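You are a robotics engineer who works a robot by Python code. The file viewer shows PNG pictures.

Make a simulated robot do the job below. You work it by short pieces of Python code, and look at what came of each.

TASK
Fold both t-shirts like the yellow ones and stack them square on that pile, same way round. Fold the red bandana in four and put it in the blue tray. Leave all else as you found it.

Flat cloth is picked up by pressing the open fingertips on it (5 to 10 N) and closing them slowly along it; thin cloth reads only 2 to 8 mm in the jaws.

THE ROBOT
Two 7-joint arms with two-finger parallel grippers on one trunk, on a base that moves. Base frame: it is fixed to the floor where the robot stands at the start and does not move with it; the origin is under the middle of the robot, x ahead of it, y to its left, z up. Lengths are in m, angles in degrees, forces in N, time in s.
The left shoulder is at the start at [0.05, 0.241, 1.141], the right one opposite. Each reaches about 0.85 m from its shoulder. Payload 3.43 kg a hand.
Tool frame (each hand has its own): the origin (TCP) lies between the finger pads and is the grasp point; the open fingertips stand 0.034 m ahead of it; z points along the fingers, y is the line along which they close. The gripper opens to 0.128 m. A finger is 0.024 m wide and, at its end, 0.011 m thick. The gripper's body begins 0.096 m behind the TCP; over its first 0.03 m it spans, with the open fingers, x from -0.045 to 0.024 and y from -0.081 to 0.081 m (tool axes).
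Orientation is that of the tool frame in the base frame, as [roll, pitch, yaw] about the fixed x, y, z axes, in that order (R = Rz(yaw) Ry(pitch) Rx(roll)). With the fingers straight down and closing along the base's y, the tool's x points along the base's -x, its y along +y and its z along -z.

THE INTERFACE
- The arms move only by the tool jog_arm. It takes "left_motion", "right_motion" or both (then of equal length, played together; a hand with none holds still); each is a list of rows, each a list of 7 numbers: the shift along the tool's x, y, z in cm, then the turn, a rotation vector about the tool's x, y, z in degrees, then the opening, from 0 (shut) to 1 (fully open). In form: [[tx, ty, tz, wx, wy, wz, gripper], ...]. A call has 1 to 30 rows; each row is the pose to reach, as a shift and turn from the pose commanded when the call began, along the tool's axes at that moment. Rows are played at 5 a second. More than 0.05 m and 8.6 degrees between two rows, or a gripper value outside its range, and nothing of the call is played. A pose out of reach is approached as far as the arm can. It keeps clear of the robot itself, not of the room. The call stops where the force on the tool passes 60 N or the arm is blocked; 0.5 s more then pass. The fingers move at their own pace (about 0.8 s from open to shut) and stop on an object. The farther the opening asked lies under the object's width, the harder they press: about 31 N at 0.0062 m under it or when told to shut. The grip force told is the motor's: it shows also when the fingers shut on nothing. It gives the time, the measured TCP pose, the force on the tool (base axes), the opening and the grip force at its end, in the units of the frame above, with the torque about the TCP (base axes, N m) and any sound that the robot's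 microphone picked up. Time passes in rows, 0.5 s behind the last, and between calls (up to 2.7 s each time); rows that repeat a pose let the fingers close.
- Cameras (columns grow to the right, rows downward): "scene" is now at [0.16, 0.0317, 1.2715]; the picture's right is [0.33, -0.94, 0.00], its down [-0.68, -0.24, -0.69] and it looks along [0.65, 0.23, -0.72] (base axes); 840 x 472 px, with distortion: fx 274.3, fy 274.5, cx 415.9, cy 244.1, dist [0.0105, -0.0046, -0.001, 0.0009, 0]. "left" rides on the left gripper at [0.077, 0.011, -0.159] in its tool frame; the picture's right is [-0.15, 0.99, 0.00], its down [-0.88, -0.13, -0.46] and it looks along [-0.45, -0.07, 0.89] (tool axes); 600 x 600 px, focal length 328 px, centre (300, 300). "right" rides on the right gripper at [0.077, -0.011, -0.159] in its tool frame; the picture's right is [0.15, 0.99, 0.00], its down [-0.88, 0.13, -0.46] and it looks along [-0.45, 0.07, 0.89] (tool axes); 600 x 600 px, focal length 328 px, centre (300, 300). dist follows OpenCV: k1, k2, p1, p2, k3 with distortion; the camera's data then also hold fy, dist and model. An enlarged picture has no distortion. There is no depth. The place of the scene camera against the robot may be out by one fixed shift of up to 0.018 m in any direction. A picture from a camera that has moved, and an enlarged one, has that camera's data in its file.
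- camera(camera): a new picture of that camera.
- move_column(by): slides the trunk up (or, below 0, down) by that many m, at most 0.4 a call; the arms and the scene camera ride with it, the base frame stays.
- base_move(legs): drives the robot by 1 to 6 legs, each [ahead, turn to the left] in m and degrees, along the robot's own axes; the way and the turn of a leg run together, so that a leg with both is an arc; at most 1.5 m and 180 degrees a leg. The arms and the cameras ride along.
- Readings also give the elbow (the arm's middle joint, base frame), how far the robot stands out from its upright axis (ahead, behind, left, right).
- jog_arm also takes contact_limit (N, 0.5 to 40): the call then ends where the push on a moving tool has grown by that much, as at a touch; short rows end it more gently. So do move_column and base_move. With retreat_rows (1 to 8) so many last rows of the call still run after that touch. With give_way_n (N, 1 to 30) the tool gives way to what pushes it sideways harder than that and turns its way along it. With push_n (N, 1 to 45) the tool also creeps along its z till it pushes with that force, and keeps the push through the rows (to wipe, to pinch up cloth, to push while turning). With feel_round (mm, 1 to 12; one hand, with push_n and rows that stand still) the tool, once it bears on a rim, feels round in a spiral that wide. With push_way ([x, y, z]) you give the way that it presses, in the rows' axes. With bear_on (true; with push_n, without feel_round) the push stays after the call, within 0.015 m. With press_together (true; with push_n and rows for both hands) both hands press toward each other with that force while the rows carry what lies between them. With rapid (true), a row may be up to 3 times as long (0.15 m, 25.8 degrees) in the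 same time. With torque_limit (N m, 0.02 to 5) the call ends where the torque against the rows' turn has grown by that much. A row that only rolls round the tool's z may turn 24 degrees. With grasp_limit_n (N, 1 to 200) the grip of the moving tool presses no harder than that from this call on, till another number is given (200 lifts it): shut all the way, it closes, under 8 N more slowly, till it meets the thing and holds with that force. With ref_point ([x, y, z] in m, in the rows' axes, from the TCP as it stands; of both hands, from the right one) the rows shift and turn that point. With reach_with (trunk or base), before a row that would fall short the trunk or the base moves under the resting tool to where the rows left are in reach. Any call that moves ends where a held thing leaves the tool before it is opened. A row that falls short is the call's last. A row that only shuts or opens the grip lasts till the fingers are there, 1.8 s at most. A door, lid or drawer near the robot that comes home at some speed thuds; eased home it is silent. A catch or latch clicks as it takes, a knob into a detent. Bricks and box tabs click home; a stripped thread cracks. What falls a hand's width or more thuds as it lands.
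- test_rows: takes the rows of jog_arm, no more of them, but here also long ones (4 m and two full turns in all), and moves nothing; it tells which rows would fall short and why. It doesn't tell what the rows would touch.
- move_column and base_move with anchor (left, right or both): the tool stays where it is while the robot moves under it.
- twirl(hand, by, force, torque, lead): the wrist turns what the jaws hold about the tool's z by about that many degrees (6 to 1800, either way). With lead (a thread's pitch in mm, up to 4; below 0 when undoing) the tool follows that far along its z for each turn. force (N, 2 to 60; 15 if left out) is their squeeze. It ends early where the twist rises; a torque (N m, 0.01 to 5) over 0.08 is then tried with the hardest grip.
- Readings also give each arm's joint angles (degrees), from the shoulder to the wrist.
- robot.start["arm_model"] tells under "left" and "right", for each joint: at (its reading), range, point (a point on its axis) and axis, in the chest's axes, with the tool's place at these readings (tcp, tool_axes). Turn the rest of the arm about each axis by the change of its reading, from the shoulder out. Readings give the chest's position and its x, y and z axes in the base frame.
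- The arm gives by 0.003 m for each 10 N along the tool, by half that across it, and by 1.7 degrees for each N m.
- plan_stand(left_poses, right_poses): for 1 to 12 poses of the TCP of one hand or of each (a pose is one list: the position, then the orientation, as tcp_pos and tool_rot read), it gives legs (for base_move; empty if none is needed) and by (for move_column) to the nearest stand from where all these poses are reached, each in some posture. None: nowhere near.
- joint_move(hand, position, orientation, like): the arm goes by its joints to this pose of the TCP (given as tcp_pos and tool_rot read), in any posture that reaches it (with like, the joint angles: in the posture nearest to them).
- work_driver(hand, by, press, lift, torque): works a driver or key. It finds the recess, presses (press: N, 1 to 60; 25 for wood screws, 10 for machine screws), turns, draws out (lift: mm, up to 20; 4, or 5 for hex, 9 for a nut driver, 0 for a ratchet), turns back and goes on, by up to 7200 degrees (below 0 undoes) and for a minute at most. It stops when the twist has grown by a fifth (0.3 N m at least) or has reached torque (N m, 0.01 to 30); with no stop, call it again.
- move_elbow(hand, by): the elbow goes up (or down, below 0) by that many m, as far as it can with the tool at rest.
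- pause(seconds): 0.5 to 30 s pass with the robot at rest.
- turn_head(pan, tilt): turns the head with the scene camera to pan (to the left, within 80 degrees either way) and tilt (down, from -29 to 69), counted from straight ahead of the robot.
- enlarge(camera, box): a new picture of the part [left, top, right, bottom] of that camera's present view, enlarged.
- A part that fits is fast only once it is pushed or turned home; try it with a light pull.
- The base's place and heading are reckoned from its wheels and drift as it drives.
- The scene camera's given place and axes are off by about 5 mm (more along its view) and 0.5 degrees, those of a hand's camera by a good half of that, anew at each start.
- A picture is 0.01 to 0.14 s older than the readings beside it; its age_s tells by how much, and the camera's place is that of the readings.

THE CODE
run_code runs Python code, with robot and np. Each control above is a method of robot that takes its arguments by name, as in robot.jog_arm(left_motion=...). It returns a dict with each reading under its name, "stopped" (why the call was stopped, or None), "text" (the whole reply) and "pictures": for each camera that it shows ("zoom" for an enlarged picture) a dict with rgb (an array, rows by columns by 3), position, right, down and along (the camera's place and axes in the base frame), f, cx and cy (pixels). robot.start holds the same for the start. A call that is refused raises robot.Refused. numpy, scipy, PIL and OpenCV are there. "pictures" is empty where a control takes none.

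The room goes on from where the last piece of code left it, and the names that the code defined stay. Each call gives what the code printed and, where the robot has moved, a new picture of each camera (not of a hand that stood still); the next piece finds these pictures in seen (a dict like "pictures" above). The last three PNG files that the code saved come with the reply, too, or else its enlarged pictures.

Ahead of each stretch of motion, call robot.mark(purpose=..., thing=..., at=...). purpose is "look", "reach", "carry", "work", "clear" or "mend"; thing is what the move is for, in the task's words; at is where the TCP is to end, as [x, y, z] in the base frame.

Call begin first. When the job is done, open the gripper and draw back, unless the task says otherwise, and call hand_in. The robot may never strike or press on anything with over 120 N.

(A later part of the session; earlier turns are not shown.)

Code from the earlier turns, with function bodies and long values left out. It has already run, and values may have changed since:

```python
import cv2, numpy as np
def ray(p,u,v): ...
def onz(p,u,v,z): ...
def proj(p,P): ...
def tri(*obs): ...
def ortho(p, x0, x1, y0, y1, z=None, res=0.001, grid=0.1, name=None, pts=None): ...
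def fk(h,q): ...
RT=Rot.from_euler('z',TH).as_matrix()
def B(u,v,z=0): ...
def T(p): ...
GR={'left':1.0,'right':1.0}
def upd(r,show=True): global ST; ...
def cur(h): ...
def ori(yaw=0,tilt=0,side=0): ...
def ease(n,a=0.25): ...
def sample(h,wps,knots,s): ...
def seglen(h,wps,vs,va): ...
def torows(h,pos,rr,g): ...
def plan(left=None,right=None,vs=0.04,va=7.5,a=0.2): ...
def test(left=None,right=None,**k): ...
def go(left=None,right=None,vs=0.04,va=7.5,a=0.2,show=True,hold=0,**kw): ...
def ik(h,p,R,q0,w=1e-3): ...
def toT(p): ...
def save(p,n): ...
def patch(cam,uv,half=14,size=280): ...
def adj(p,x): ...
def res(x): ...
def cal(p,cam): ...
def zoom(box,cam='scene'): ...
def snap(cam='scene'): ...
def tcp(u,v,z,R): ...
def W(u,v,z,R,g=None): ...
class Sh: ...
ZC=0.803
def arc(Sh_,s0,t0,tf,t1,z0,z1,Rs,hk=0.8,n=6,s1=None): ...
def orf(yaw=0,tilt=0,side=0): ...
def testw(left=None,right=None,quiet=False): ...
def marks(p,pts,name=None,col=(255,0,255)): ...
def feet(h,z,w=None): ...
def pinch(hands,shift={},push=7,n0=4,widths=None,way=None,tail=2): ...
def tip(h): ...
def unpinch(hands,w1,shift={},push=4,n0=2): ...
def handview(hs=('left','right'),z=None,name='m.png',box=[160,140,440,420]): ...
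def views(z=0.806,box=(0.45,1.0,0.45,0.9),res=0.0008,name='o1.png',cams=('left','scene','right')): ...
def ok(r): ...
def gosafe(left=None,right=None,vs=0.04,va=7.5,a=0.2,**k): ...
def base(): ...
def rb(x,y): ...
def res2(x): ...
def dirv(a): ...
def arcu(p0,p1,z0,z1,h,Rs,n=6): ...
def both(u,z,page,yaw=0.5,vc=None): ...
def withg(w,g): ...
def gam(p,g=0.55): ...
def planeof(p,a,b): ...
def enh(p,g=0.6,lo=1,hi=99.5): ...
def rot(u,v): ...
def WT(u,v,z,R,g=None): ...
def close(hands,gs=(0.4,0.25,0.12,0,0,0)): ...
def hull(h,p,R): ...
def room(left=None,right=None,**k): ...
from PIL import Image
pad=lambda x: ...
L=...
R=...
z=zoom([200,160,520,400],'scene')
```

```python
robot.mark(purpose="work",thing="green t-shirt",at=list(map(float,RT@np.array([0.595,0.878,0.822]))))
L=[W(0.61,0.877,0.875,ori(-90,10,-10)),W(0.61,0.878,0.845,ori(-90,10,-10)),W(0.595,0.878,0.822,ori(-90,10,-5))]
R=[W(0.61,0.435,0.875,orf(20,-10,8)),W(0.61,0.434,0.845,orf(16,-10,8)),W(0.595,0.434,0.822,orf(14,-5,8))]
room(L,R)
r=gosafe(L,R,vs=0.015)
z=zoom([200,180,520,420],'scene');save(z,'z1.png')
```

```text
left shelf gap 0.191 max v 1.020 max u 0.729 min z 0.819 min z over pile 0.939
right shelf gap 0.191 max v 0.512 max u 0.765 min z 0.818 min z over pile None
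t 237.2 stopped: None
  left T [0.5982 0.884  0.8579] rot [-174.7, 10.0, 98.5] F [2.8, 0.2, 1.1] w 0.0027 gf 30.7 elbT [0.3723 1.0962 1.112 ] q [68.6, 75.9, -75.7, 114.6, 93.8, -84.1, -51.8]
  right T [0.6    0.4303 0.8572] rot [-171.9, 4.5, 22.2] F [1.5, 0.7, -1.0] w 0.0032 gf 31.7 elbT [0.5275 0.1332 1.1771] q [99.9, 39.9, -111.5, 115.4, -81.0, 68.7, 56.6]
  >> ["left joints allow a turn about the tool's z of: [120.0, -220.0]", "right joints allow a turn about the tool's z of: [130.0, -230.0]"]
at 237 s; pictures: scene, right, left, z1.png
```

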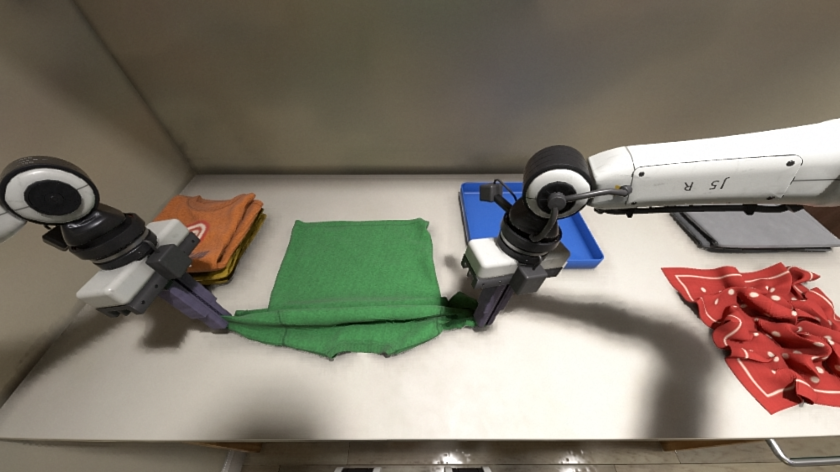

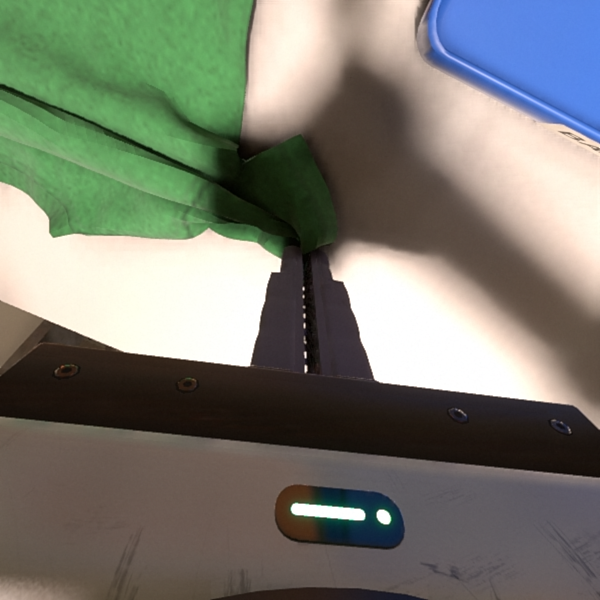

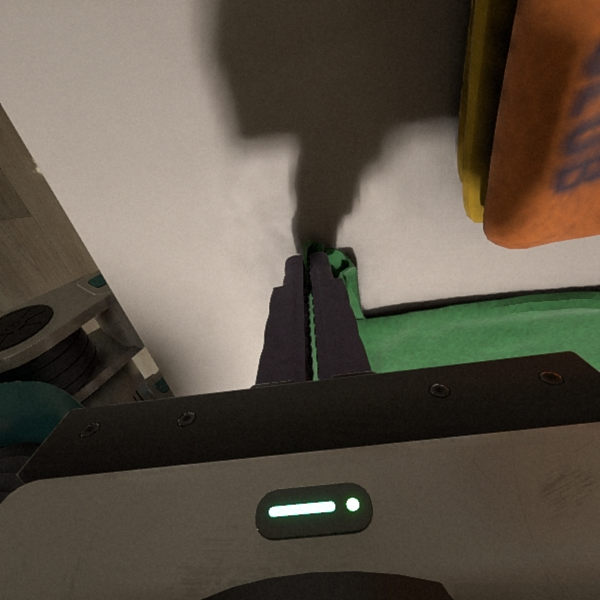

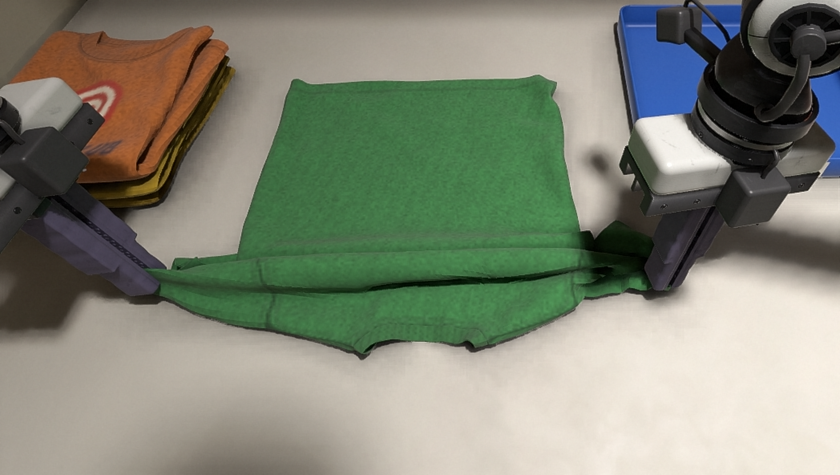

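```python
robot.mark(purpose="reach",thing="green t-shirt",at=list(map(float,RT@np.array([0.555,0.745,0.85]))))
L=[W(0.592,0.879,0.808,ori(-90,10,0),0.0),W(0.59,0.88,0.807,ori(-90,10,0),0.2),W(0.59,0.882,0.808,ori(-90,10,0),0.45),W(0.588,0.885,0.85,ori(-85,10,0),0.45),W(0.56,0.80,0.868,ori(-55,12,0),0.35),W(0.552,0.752,0.85,ori(-30,12,0),0.25)]
R=[W(0.593,0.432,0.808,orf(14,0,4),0.0),W(0.593,0.428,0.807,orf(14,0,4),0.2),W(0.593,0.42,0.808,orf(14,0,4),0.4),W(0.59,0.42,0.85,orf(15,3,4),0.4),W(0.56,0.51,0.868,orf(25,10,8),0.35),W(0.552,0.56,0.85,orf(30,12,8),0.25)]
room(L,R)
r=gosafe(L,R,vs=0.022)
views(0.805,(0.42,0.92,0.36,0.96),0.0009)
```

```text
left shelf gap 0.204 max v 1.029 max u 0.684 min z 0.807 min z over pile 0.932
right shelf gap 0.204 max v 0.615 max u 0.719 min z 0.805 min z over pile None
13 left hand would fall short: row 12, 13 (row 12: joint 4 at its end (1 is at the shoulder); short by 0.006 m and 2.0 degrees; the last pose is in reach with the trunk moved by 0.05 m; with reach_with the robot looks for a place from which the rows are in reach)
Traceback (most recent call last):
  File "code109", line 5, in <module>
    r=gosafe(L,R,vs=0.022)
  File "code39", line 7, in gosafe
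    if not ok(r): print(n,r['text']);raise RuntimeError('would fall short')
                                     ^^^^^^^^^^^^^^^^^^^^^^^^^^^^^^^^^^^^^^
RuntimeError: would fall short
at 237 s; pictures: scene
```

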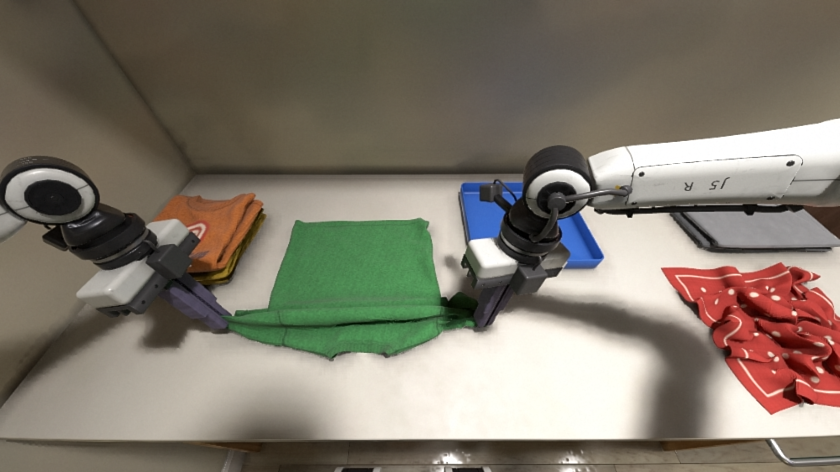

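```python
robot.mark(purpose="reach",thing="green t-shirt",at=list(map(float,RT@np.array([0.555,0.79,0.87]))))
L=L[:4]+[W(0.615,0.81,0.875,ori(-60,8,0),0.3)]
R=R[:4]+[W(0.615,0.50,0.875,orf(28,6,8),0.3)]
r=gosafe(L,R,vs=0.022)
upd(robot.base_move(legs=[[-0.07,0]]));print(base())
views(0.805,(0.42,0.92,0.36,0.96),0.0009)
```

```text
t 239.8 stopped: None
  left T [0.6119 0.814  0.9095] rot [179.8, 7.7, 127.4] F [1.4, 1.2, -0.3] w 0.0374 gf 0.1 elbT [0.4145 1.0796 1.113 ] q [75.1, 67.8, -72.9, 125.3, 87.6, -88.2, -3.2]
  right T [0.6136 0.494  0.9089] rot [-172.0, -5.8, 34.9] F [2.1, 1.1, -1.9] w 0.0395 gf 0.1 elbT [0.5449 0.1662 1.204 ] q [104.2, 32.5, -105.8, 116.6, -82.7, 67.7, 53.6]
  >> ["left joints allow a turn about the tool's z of: [160.0, -170.0]", "right joints allow a turn about the tool's z of: [120.0, -220.0]"]
t 241.1 stopped: None
  left T [0.5436 0.8148 0.9101] rot [179.7, 7.8, 127.4] F [2.0, 0.8, 0.5] w 0.0374 gf 0.0 elbT [0.346  1.0804 1.114 ] q [75.1, 67.8, -72.8, 125.3, 87.6, -88.2, -3.3]
  right T [0.5457 0.4945 0.9093] rot [-172.0, -5.9, 34.9] F [-0.8, 1.6, -2.9] w 0.0395 gf 0.1 elbT [0.4775 0.1669 1.204 ] q [104.2, 32.6, -105.8, 116.7, -82.7, 67.7, 53.6]
(array([0.1645, 0.5632]), 0.0)
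at 241 s; pictures: scene, right, left
```

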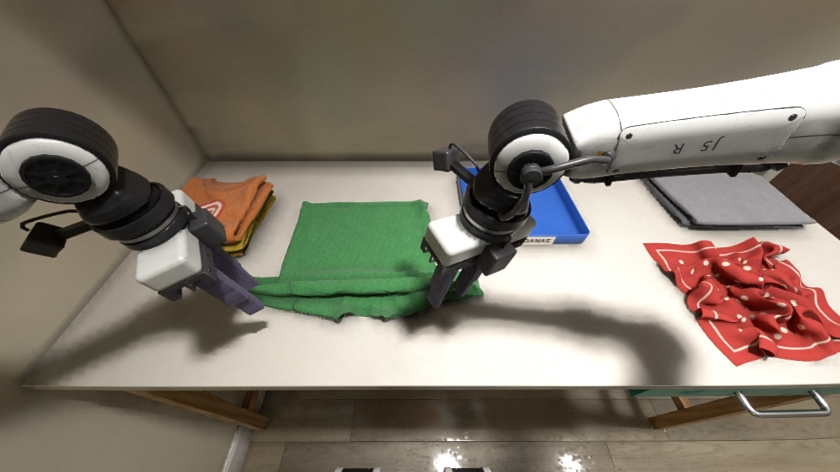

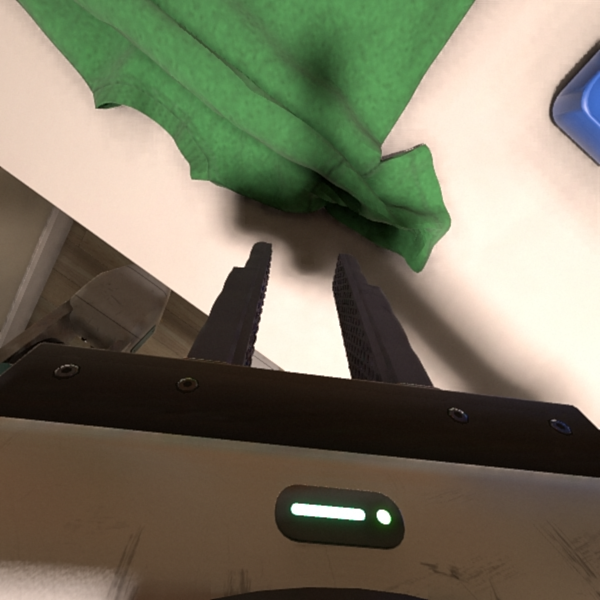

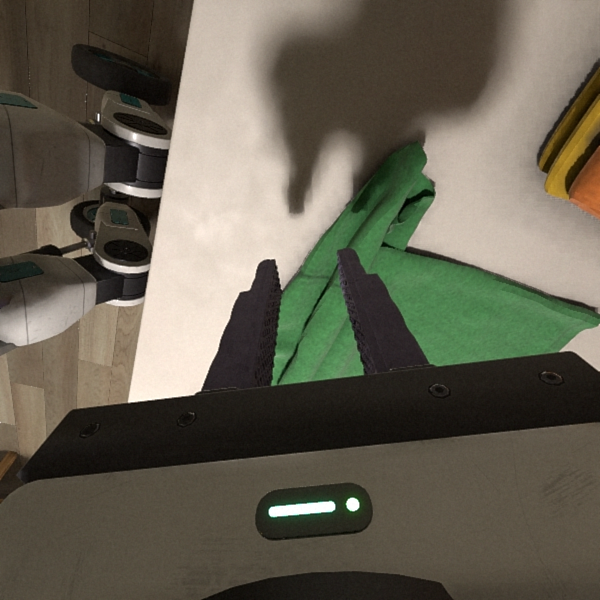

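```python
z=zoom([240,230,500,350],'scene');save(z,'z1.png')
zl=zoom([240,110,470,390],'left');zr=zoom([60,40,470,300],'right')
b=(0.48,0.72,0.38,0.93)
Image.fromarray(np.vstack([ortho(q,*b,z=0.805,res=0.0005,grid=0.02) for q in (z,zl,zr)])).save('o1.png')
```

```text
at 241 s; pictures: z1.png, o1.png
```

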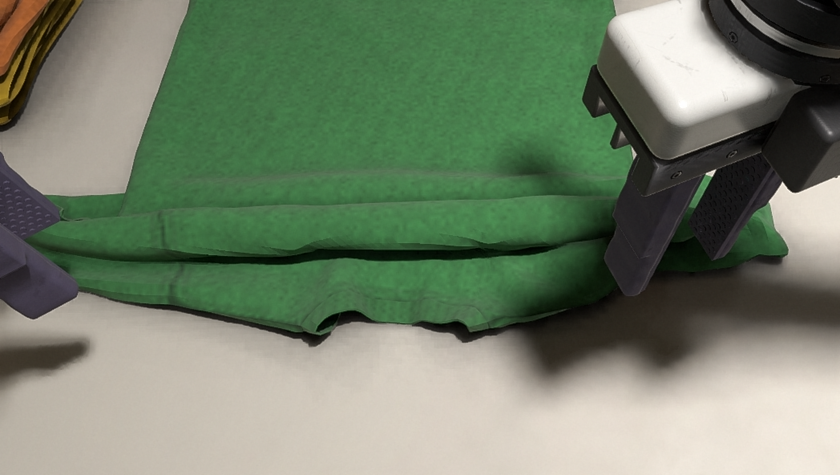

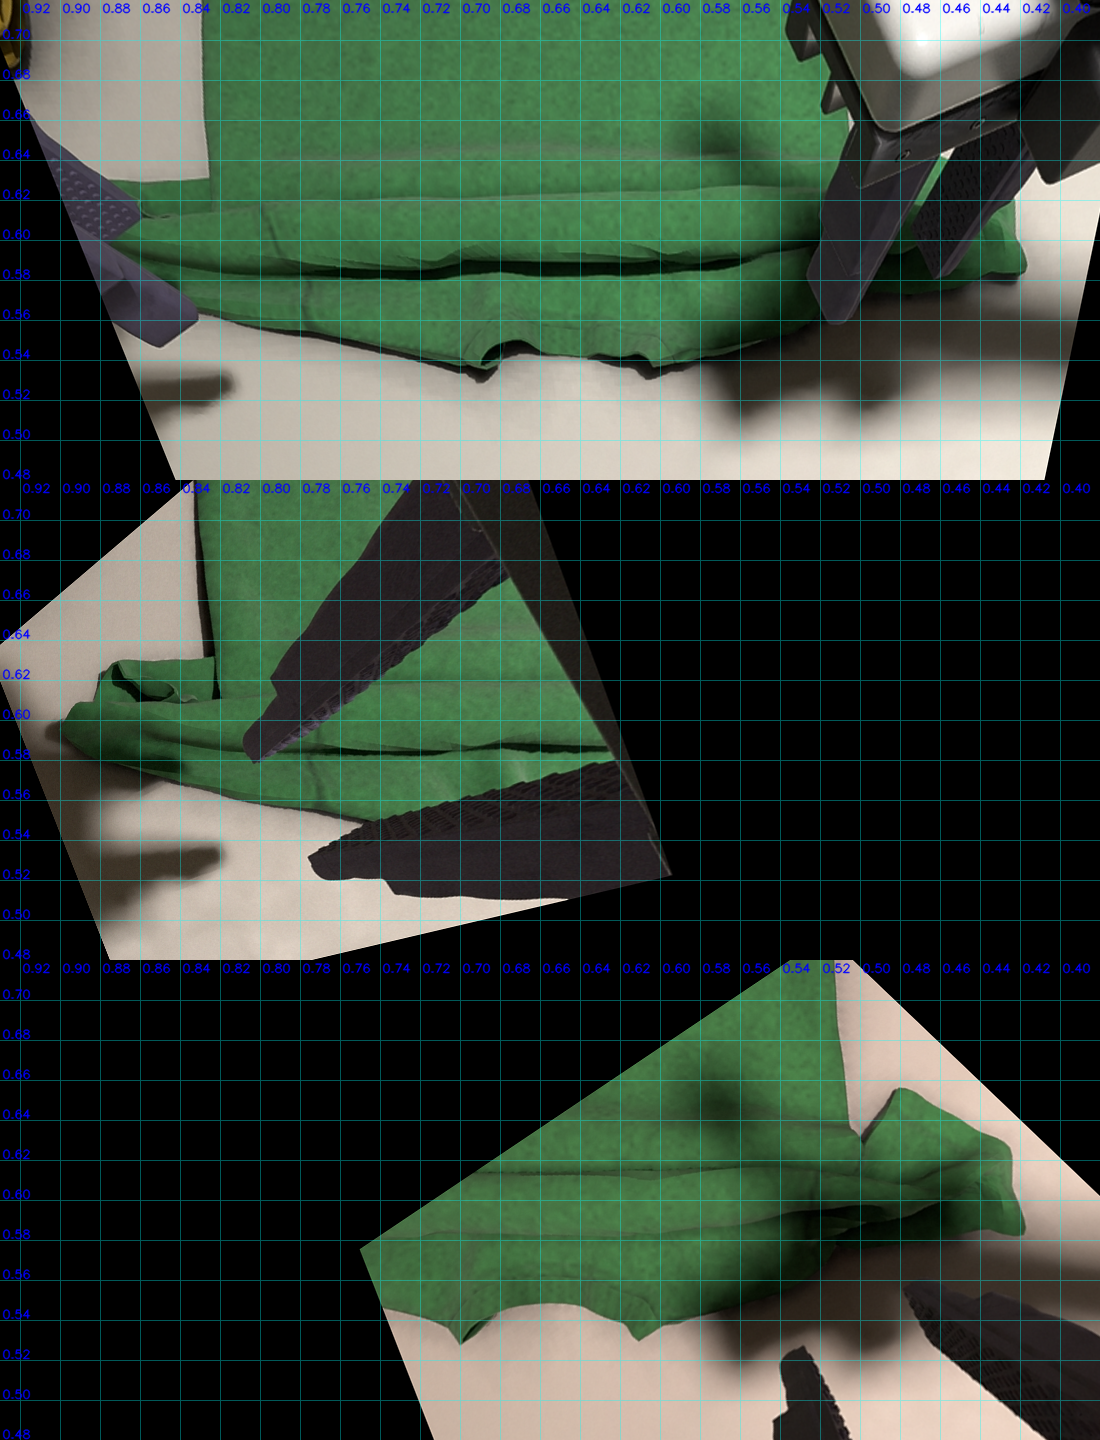

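```python
robot.mark(purpose="reach",thing="green t-shirt",at=list(map(float,RT@np.array([0.562,0.762,0.803]))))
RL=ori(-95,12);RR=orf(98,12);g=0.029/0.128
L=[W(0.558,0.775,0.84,ori(-90,12),g),W(0.562,0.762,0.82,RL,g),W(0.562,0.762,0.803,RL,g)]
R=[W(0.562,0.54,0.845,orf(88,12),g),W(0.567,0.553,0.82,RR,g),W(0.567,0.553,0.803,RR,g)]
testw(L+[W(0.475,0.77,0.812,ori(-95,12,-8))],R+[W(0.475,0.545,0.812,orf(98,12,8))]) if False else test(L+[W(0.475,0.77,0.812,ori(-95,12,-8))],R+[W(0.475,0.545,0.812,orf(98,12,8))])
r=gosafe(L,R,vs=0.025)
handview(z=0.803,box=[200,160,400,360])
```

```text
14 rows: every row is in reach
t 244.1 stopped: None
  left T [0.5627 0.7685 0.8398] rot [179.9, 12.1, 92.4] F [1.6, 1.8, 4.5] w 0.0283 gf 0.1 elbT [0.3809 1.0537 1.077 ] q [67.1, 58.4, -76.2, 115.2, 84.5, -80.3, -40.1]
  right T [0.5679 0.5461 0.8393] rot [-179.9, -11.7, 105.4] F [0.2, 0.5, -0.6] w 0.0276 gf 0.1 elbT [0.5061 0.2166 1.148 ] q [92.3, 22.5, -105.8, 103.0, -87.2, 63.9, -19.3]
  >> ["left joints allow a turn about the tool's z of: [130.0, -210.0]", "right joints allow a turn about the tool's z of: [190.0, -150.0]"]
at 244 s; pictures: scene, right, left, m.png
```

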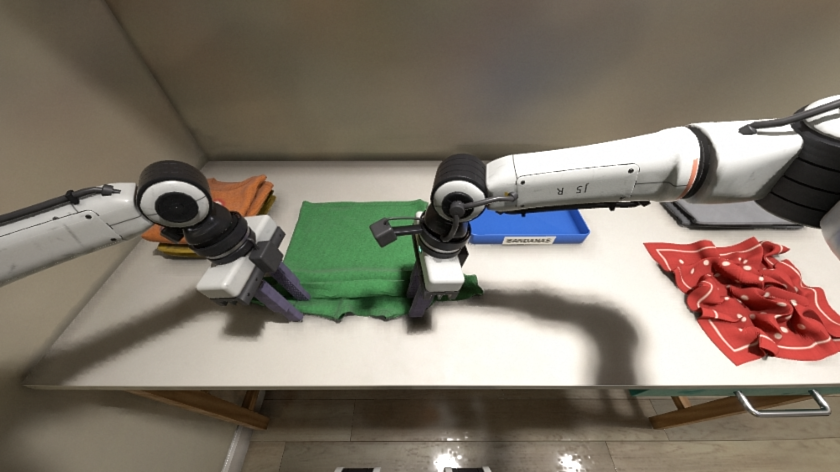

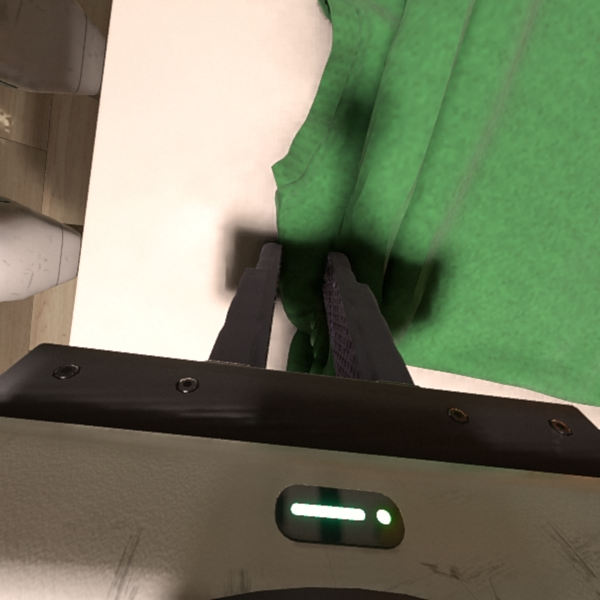

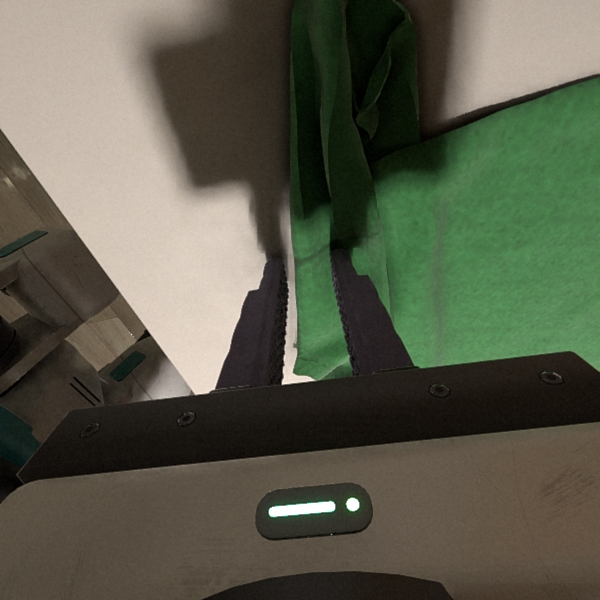

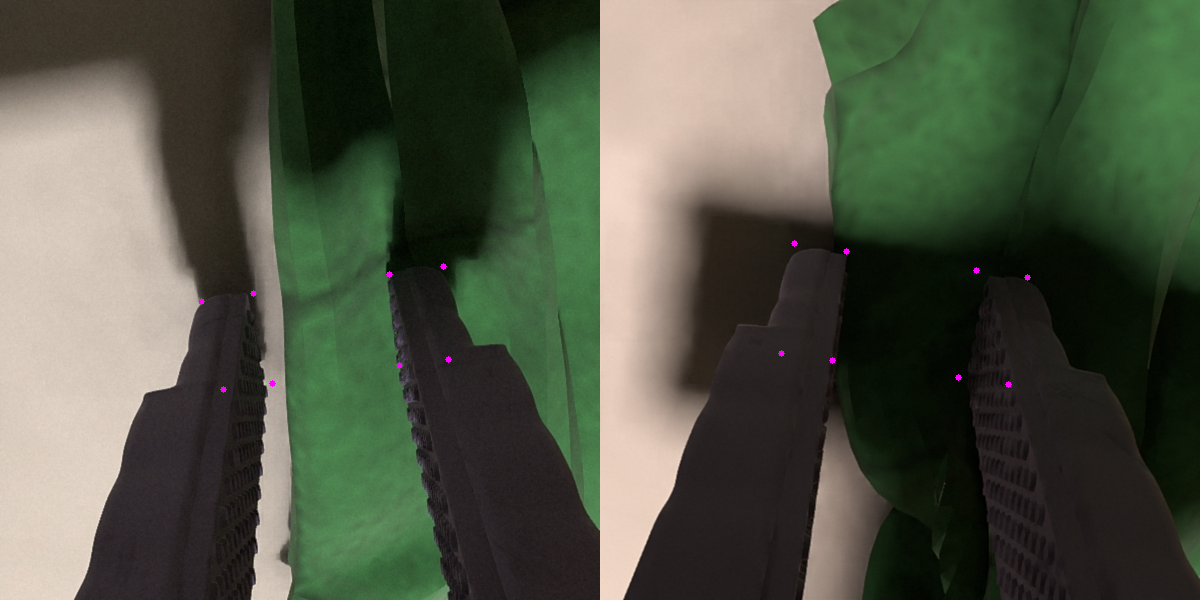

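```python
r=pinch(['left','right'],{'left':dirv(-5),'right':dirv(8)},push=5,n0=2)
robot.mark(purpose="work",thing="green t-shirt",at=list(map(float,RT@np.array([0.49,0.766,0.81]))))
L=[W(0.555,0.763,0.815,ori(-95,12,-3)),W(0.49,0.766,0.812,ori(-95,12,-10))]
R=[W(0.56,0.553,0.815,orf(98,12,3)),W(0.492,0.55,0.812,orf(98,12,10))]
r=gosafe(L,R,vs=0.018)
z=zoom([220,180,520,380],'scene');save(z,'z1.png')
```

```text
t 245.9 stopped: None
  left T [0.5734 0.7679 0.8395] rot [-180.0, 12.2, 92.4] F [0.0, 1.7, 5.3] w 0.0025 gf 30.8 elbT [0.3874 1.0498 1.075 ] q [67.4, 56.9, -76.0, 112.4, 84.9, -80.8, -41.4]
  right T [0.5781 0.5481 0.8384] rot [179.8, -11.9, 105.4] F [-2.0, 0.7, 5.8] w 0.0036 gf 7.9 elbT [0.5075 0.2195 1.146 ] q [91.9, 21.9, -105.5, 100.6, -86.8, 63.9, -21.1]
  >> ['left_mean force: [0.32, 1.44, 4.79]', 'right_mean force: [-1.42, 0.44, 5.56]', "left joints allow a turn about the tool's z of: [130.0, -210.0]", "right joints allow a turn about the tool's z of: [190.0, -150.0]"]
t 247.7 stopped: None
  left T [0.4969 0.7723 0.8463] rot [-169.4, 11.7, 94.7] F [2.1, 1.0, 0.1] w 0.0025 gf 30.9 elbT [0.3679 1.0625 1.078 ] q [65.9, 61.1, -75.6, 120.8, 92.0, -86.4, -35.8]
  right T [0.4996 0.5436 0.8444] rot [-169.6, -11.9, 103.2] F [-0.3, -0.6, 0.7] w 0.0036 gf 7.5 elbT [0.5044 0.2108 1.142 ] q [91.0, 23.7, -104.2, 109.1, -80.4, 67.4, -15.4]
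  >> ["left joints allow a turn about the tool's z of: [130.0, -200.0]", "right joints allow a turn about the tool's z of: [220.0, -150.0]"]
at 248 s; pictures: scene, right, left, z1.png
```

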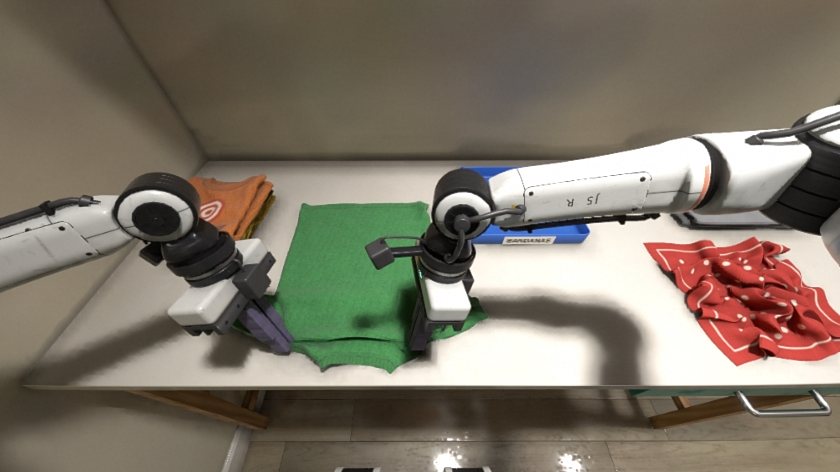

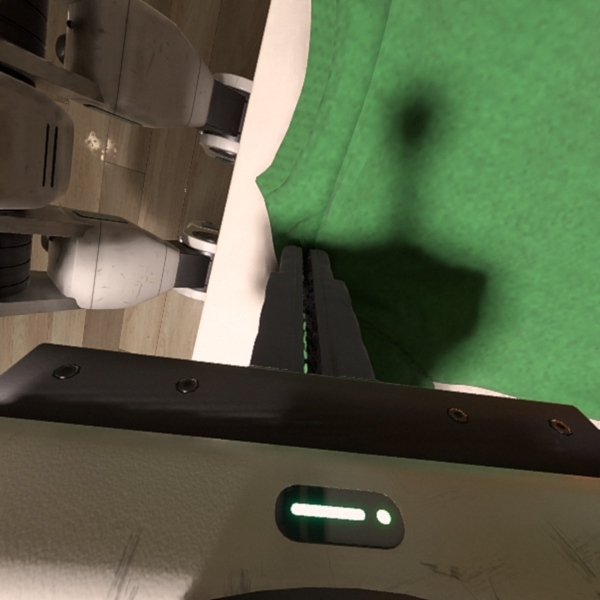

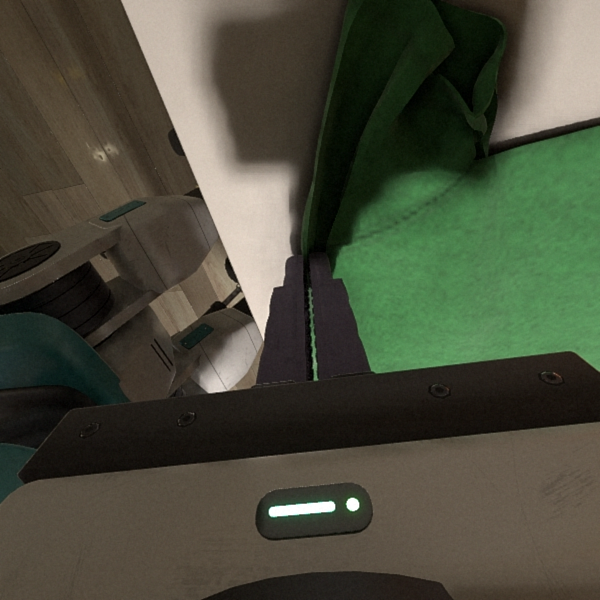

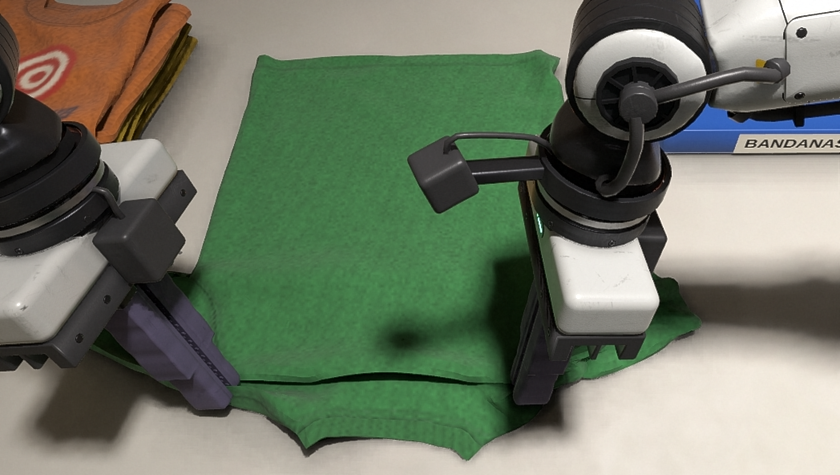

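```python
robot.mark(purpose="clear",thing="green t-shirt",at=list(map(float,RT@np.array([0.52,0.86,0.88]))))
RL=ori(-95,12,-4);RR=orf(98,12,4)
L=[W(0.492,0.766,0.804,RL,0.0),W(0.486,0.767,0.803,RL,0.16),W(0.473,0.769,0.803,RL,0.33),W(0.466,0.772,0.81,RL,0.36),W(0.47,0.79,0.85,ori(-90,12,0),0.36),W(0.51,0.90,0.885,ori(-65,12,0),0.36)]
R=[W(0.494,0.55,0.804,RR,0.0),W(0.488,0.549,0.803,RR,0.16),W(0.475,0.547,0.803,RR,0.33),W(0.468,0.545,0.81,RR,0.36),W(0.47,0.53,0.85,orf(90,12,0),0.36),W(0.51,0.40,0.885,orf(50,10,0),0.36)]
r=gosafe(L,R,vs=0.022)
z=zoom([200,180,520,390],'scene');save(z,'z1.png')
ortho(z,0.41,0.91,0.36,0.96,z=0.804,res=0.0005,grid=0.05,name='o1.png')
```

```text
t 250.6 stopped: None
  left T [0.5073 0.9064 0.9204] rot [179.8, 12.3, 122.3] F [1.0, 1.5, -0.2] w 0.0464 gf 0.1 elbT [0.23   1.1106 1.144 ] q [68.2, 90.7, -66.5, 126.4, 97.1, -80.4, -29.6]
  right T [0.5065 0.396  0.921 ] rot [-179.8, -10.1, 57.2] F [-0.9, 1.1, -0.5] w 0.0464 gf 0.1 elbT [0.4013 0.077  1.195 ] q [107.3, 54.4, -106.2, 134.7, -89.1, 72.7, 29.6]
  >> ["left joints allow a turn about the tool's z of: [140.0, -200.0]", "right joints allow a turn about the tool's z of: [140.0, -200.0]"]
at 251 s; pictures: scene, right, left, z1.png, o1.png
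```

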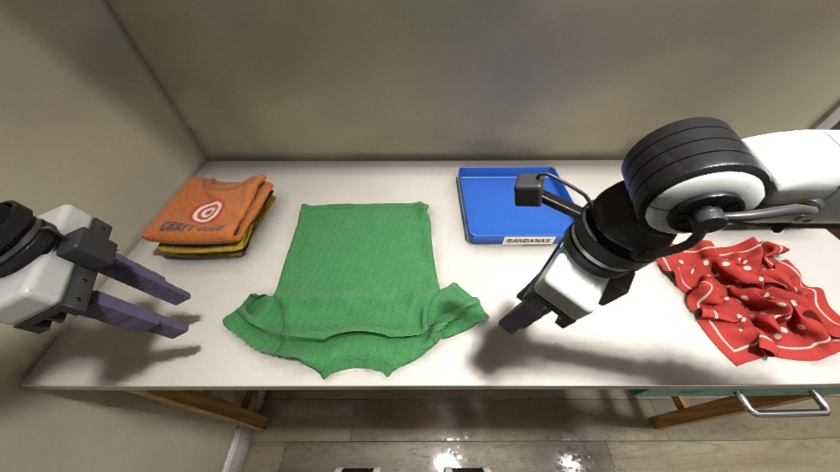

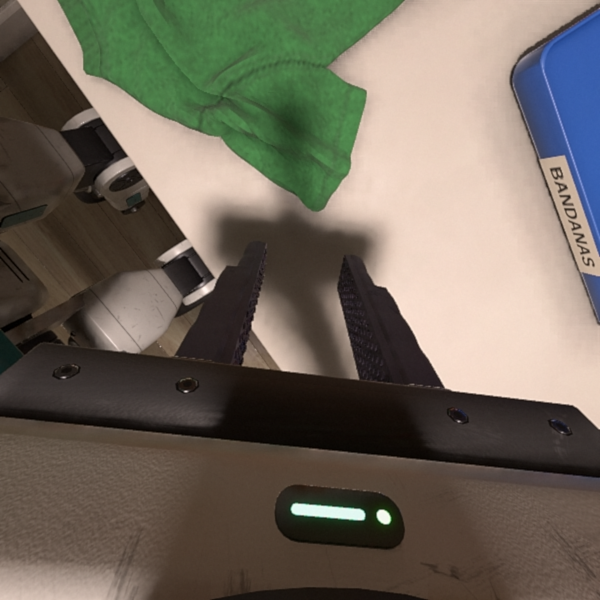

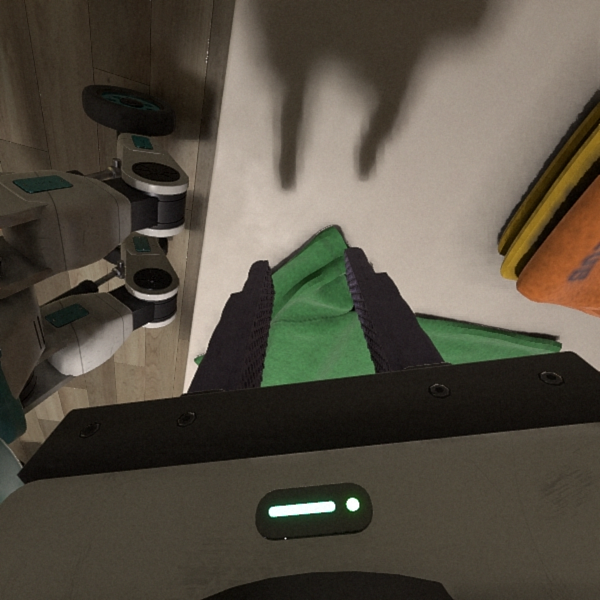

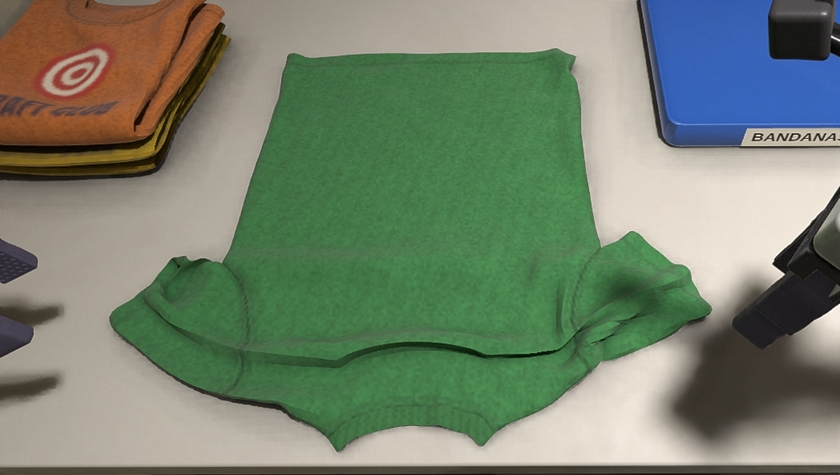

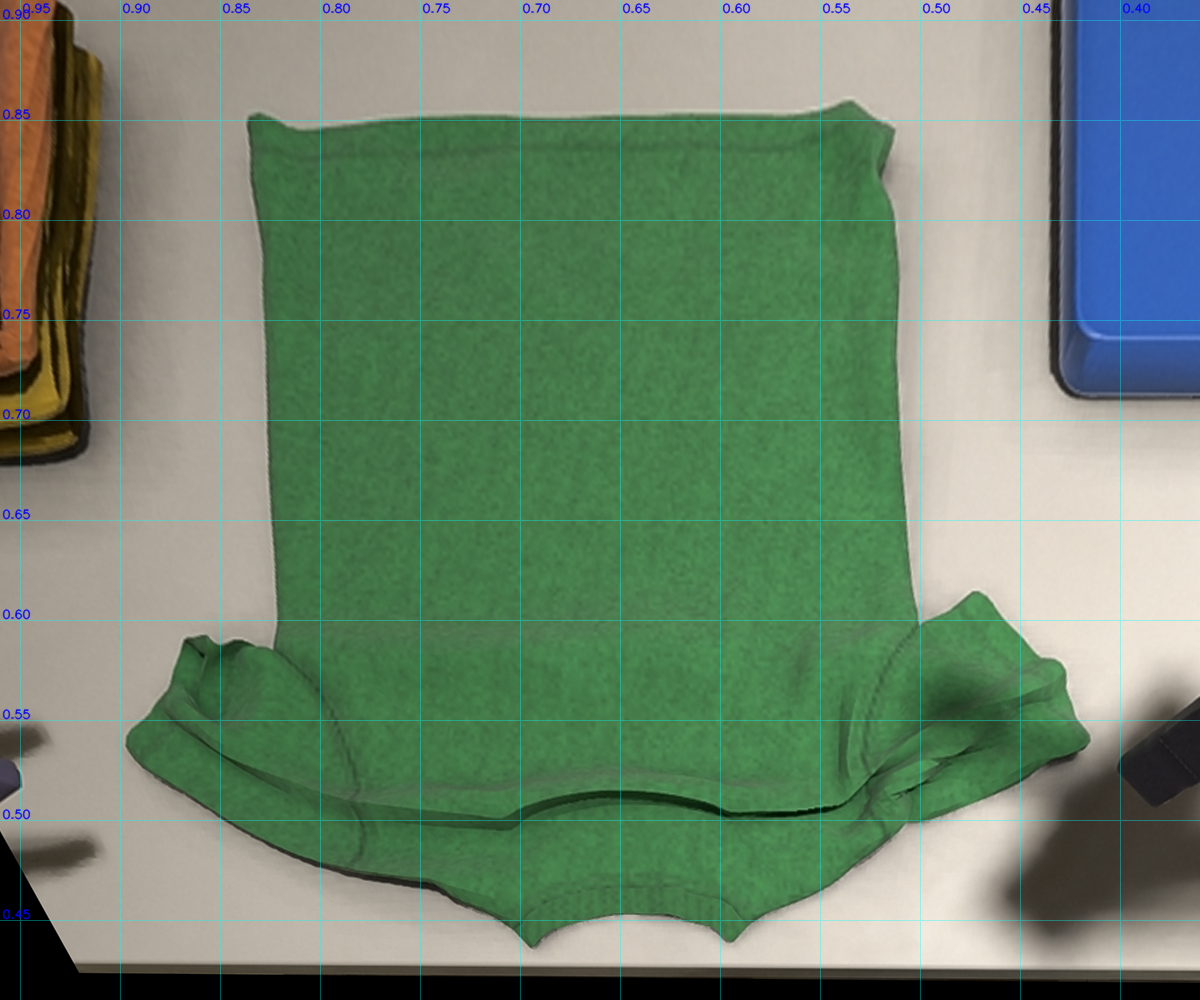

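```python
robot.mark(purpose="work",thing="green t-shirt",at=list(map(float,RT@np.array([0.455,0.727,0.803]))))
RL=ori(-88,14,-3);RR=orf(88,14,3)
L=[W(0.485,0.77,0.85,ori(-82,13,-2),0.1),W(0.479,0.727,0.818,RL,0.0),W(0.479,0.727,0.804,RL,0.0)]
R=[W(0.485,0.53,0.85,orf(78,13,2),0.1),W(0.479,0.575,0.818,RR,0.0),W(0.479,0.575,0.804,RR,0.0)]
test(L+[W(0.45,0.727,0.802,RL)],R+[W(0.45,0.575,0.802,RR)])
r=gosafe(L,R,vs=0.03)
def drag(ds,push=4,n=5,n0=2):
    kw={};ways=[]
    for h,d in ds.items():
        p,R=cur(h);kw[h+'_motion']=[[0]*6+[GR[h]]]*n0+[[*map(float,100*R.T@np.r_[d[:2],0.]*k/n),0,0,0,GR[h]] for k in range(1,n+1)]
        ways.append(R.T@np.array([0,0,-1.]))
    wv=np.mean(ways,0);wv/=np.linalg.norm(wv)
    return upd(robot.jog_arm(**kw,push_n=push,push_way=[float(x) for x in wv]))
r=drag({'left':np.array([-0.026,0.002]),'right':np.array([-0.026,-0.002])},push=4)
z=zoom([200,180,520,400],'scene');save(z,'z1.png')
```

```text
7 rows: every row is in reach
t 252.7 stopped: None
  left T [0.48   0.7356 0.8393] rot [-177.2, 13.6, 100.3] F [2.2, 1.4, 1.2] w 0.0 gf 23.8 elbT [0.3621 1.0642 1.074 ] q [63.7, 61.9, -77.4, 131.9, 80.8, -78.0, -19.4]
  right T [0.4801 0.5663 0.8389] rot [-176.9, -13.7, 94.9] F [1.1, 0.2, 0.2] w 0.0 gf 24.2 elbT [0.5076 0.2205 1.147 ] q [92.1, 21.8, -106.8, 118.7, -95.2, 61.1, 9.1]
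  >> ["left joints allow a turn about the tool's z of: [150.0, -190.0]", "right joints allow a turn about the tool's z of: [160.0, -180.0]"]
t 254.6 stopped: None
  left T [0.4538 0.7371 0.8385] rot [-177.3, 13.7, 100.2] F [4.2, 1.5, 5.4] w 0.0 gf 24.9 elbT [0.349 1.072 1.075] q [62.1, 64.6, -77.8, 137.2, 78.8, -77.2, -16.8]
  right T [0.4555 0.5653 0.8379] rot [-177.2, -13.8, 94.9] F [3.1, 0.4, 3.2] w 0.0 gf 24.2 elbT [0.5079 0.2224 1.146 ] q [91.9, 21.5, -107.2, 123.3, -98.8, 61.2, 15.0]
  >> ["left joints allow a turn about the tool's z of: [150.0, -190.0]", "right joints allow a turn about the tool's z of: [160.0, -190.0]"]
at 255 s; pictures: scene, right, left, z1.png
```

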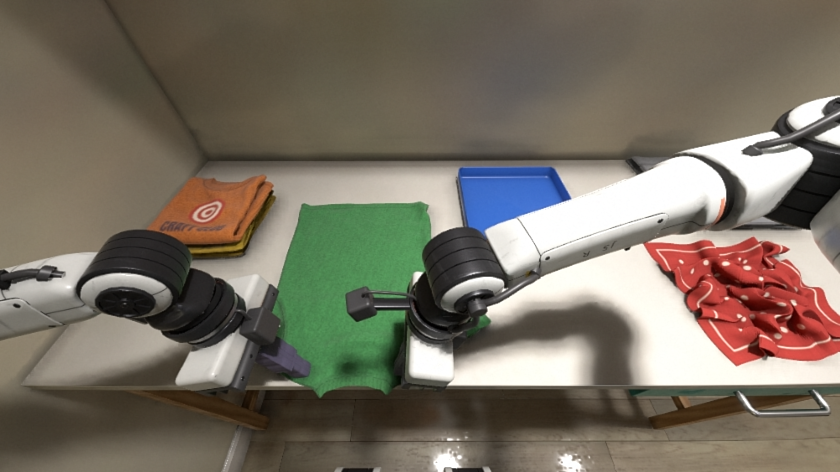

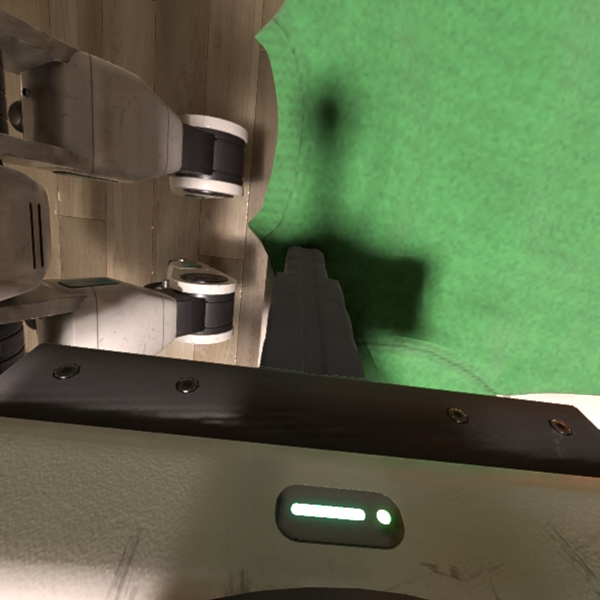

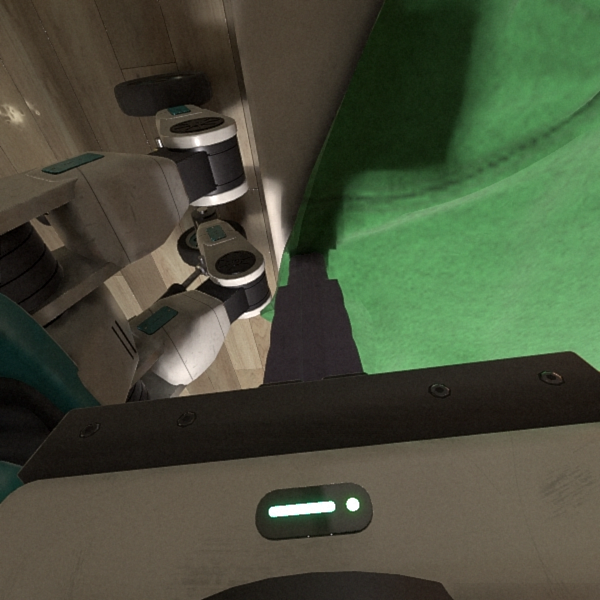

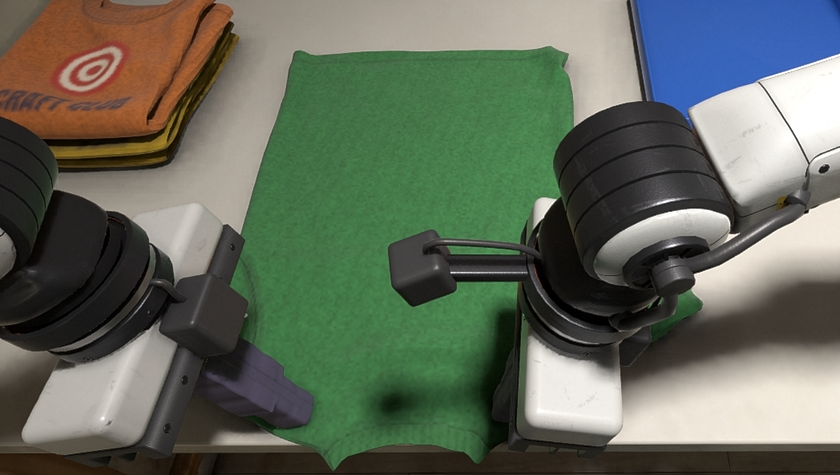

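```python
import linecache
g1_=0.038/0.128
RL0=ori(2,32);RR0=orf(36,0)
pl=np.array([0.822,0.538]);pr=np.array([0.556,0.457])
L=[W(0.46,0.735,0.84,ori(-85,14),0.1),W(0.62,0.70,0.90,ori(-40,22),g1_),W(0.79,0.58,0.875,RL0,g1_),W(*pl,ZC+0.028,RL0)]
R=[W(0.46,0.565,0.84,orf(85,14),0.1),W(0.50,0.46,0.87,orf(55,8),g1_),W(0.545,0.45,0.855,RR0,g1_),W(*pr,ZC+0.028,RR0)]
robot.mark(purpose='reach',thing='green t-shirt',at=list(map(float,RT@np.r_[pr,0.83])))
r=gosafe(L,R)
zl,zr=handview(z=0.804)
sc=snap();ortho(sc,0.39,0.91,0.36,0.96,z=0.804,res=0.0006,grid=0.05,name='o1.png');
```

```text
t 258.4 stopped: None
  left T [0.8037 0.5365 0.8635] rot [180.0, 31.5, -170.6] F [-0.9, 1.4, 0.6] w 0.038 gf 0.1 elbT [0.5129 0.7814 1.063 ] q [74.3, 0.2, -79.3, 61.6, 43.0, -77.1, 64.6]
  right T [0.5549 0.4573 0.8623] rot [-179.9, 0.4, 43.5] F [-0.8, -0.6, -0.3] w 0.0378 gf 0.0 elbT [0.4867 0.1758 1.175 ] q [97.9, 30.8, -107.4, 112.2, -88.4, 75.3, 43.9]
  >> ["left joints allow a turn about the tool's z of: [250.0, -130.0]", "right joints allow a turn about the tool's z of: [130.0, -210.0]"]
at 258 s; pictures: scene, right, left, m.png, o1.png
```

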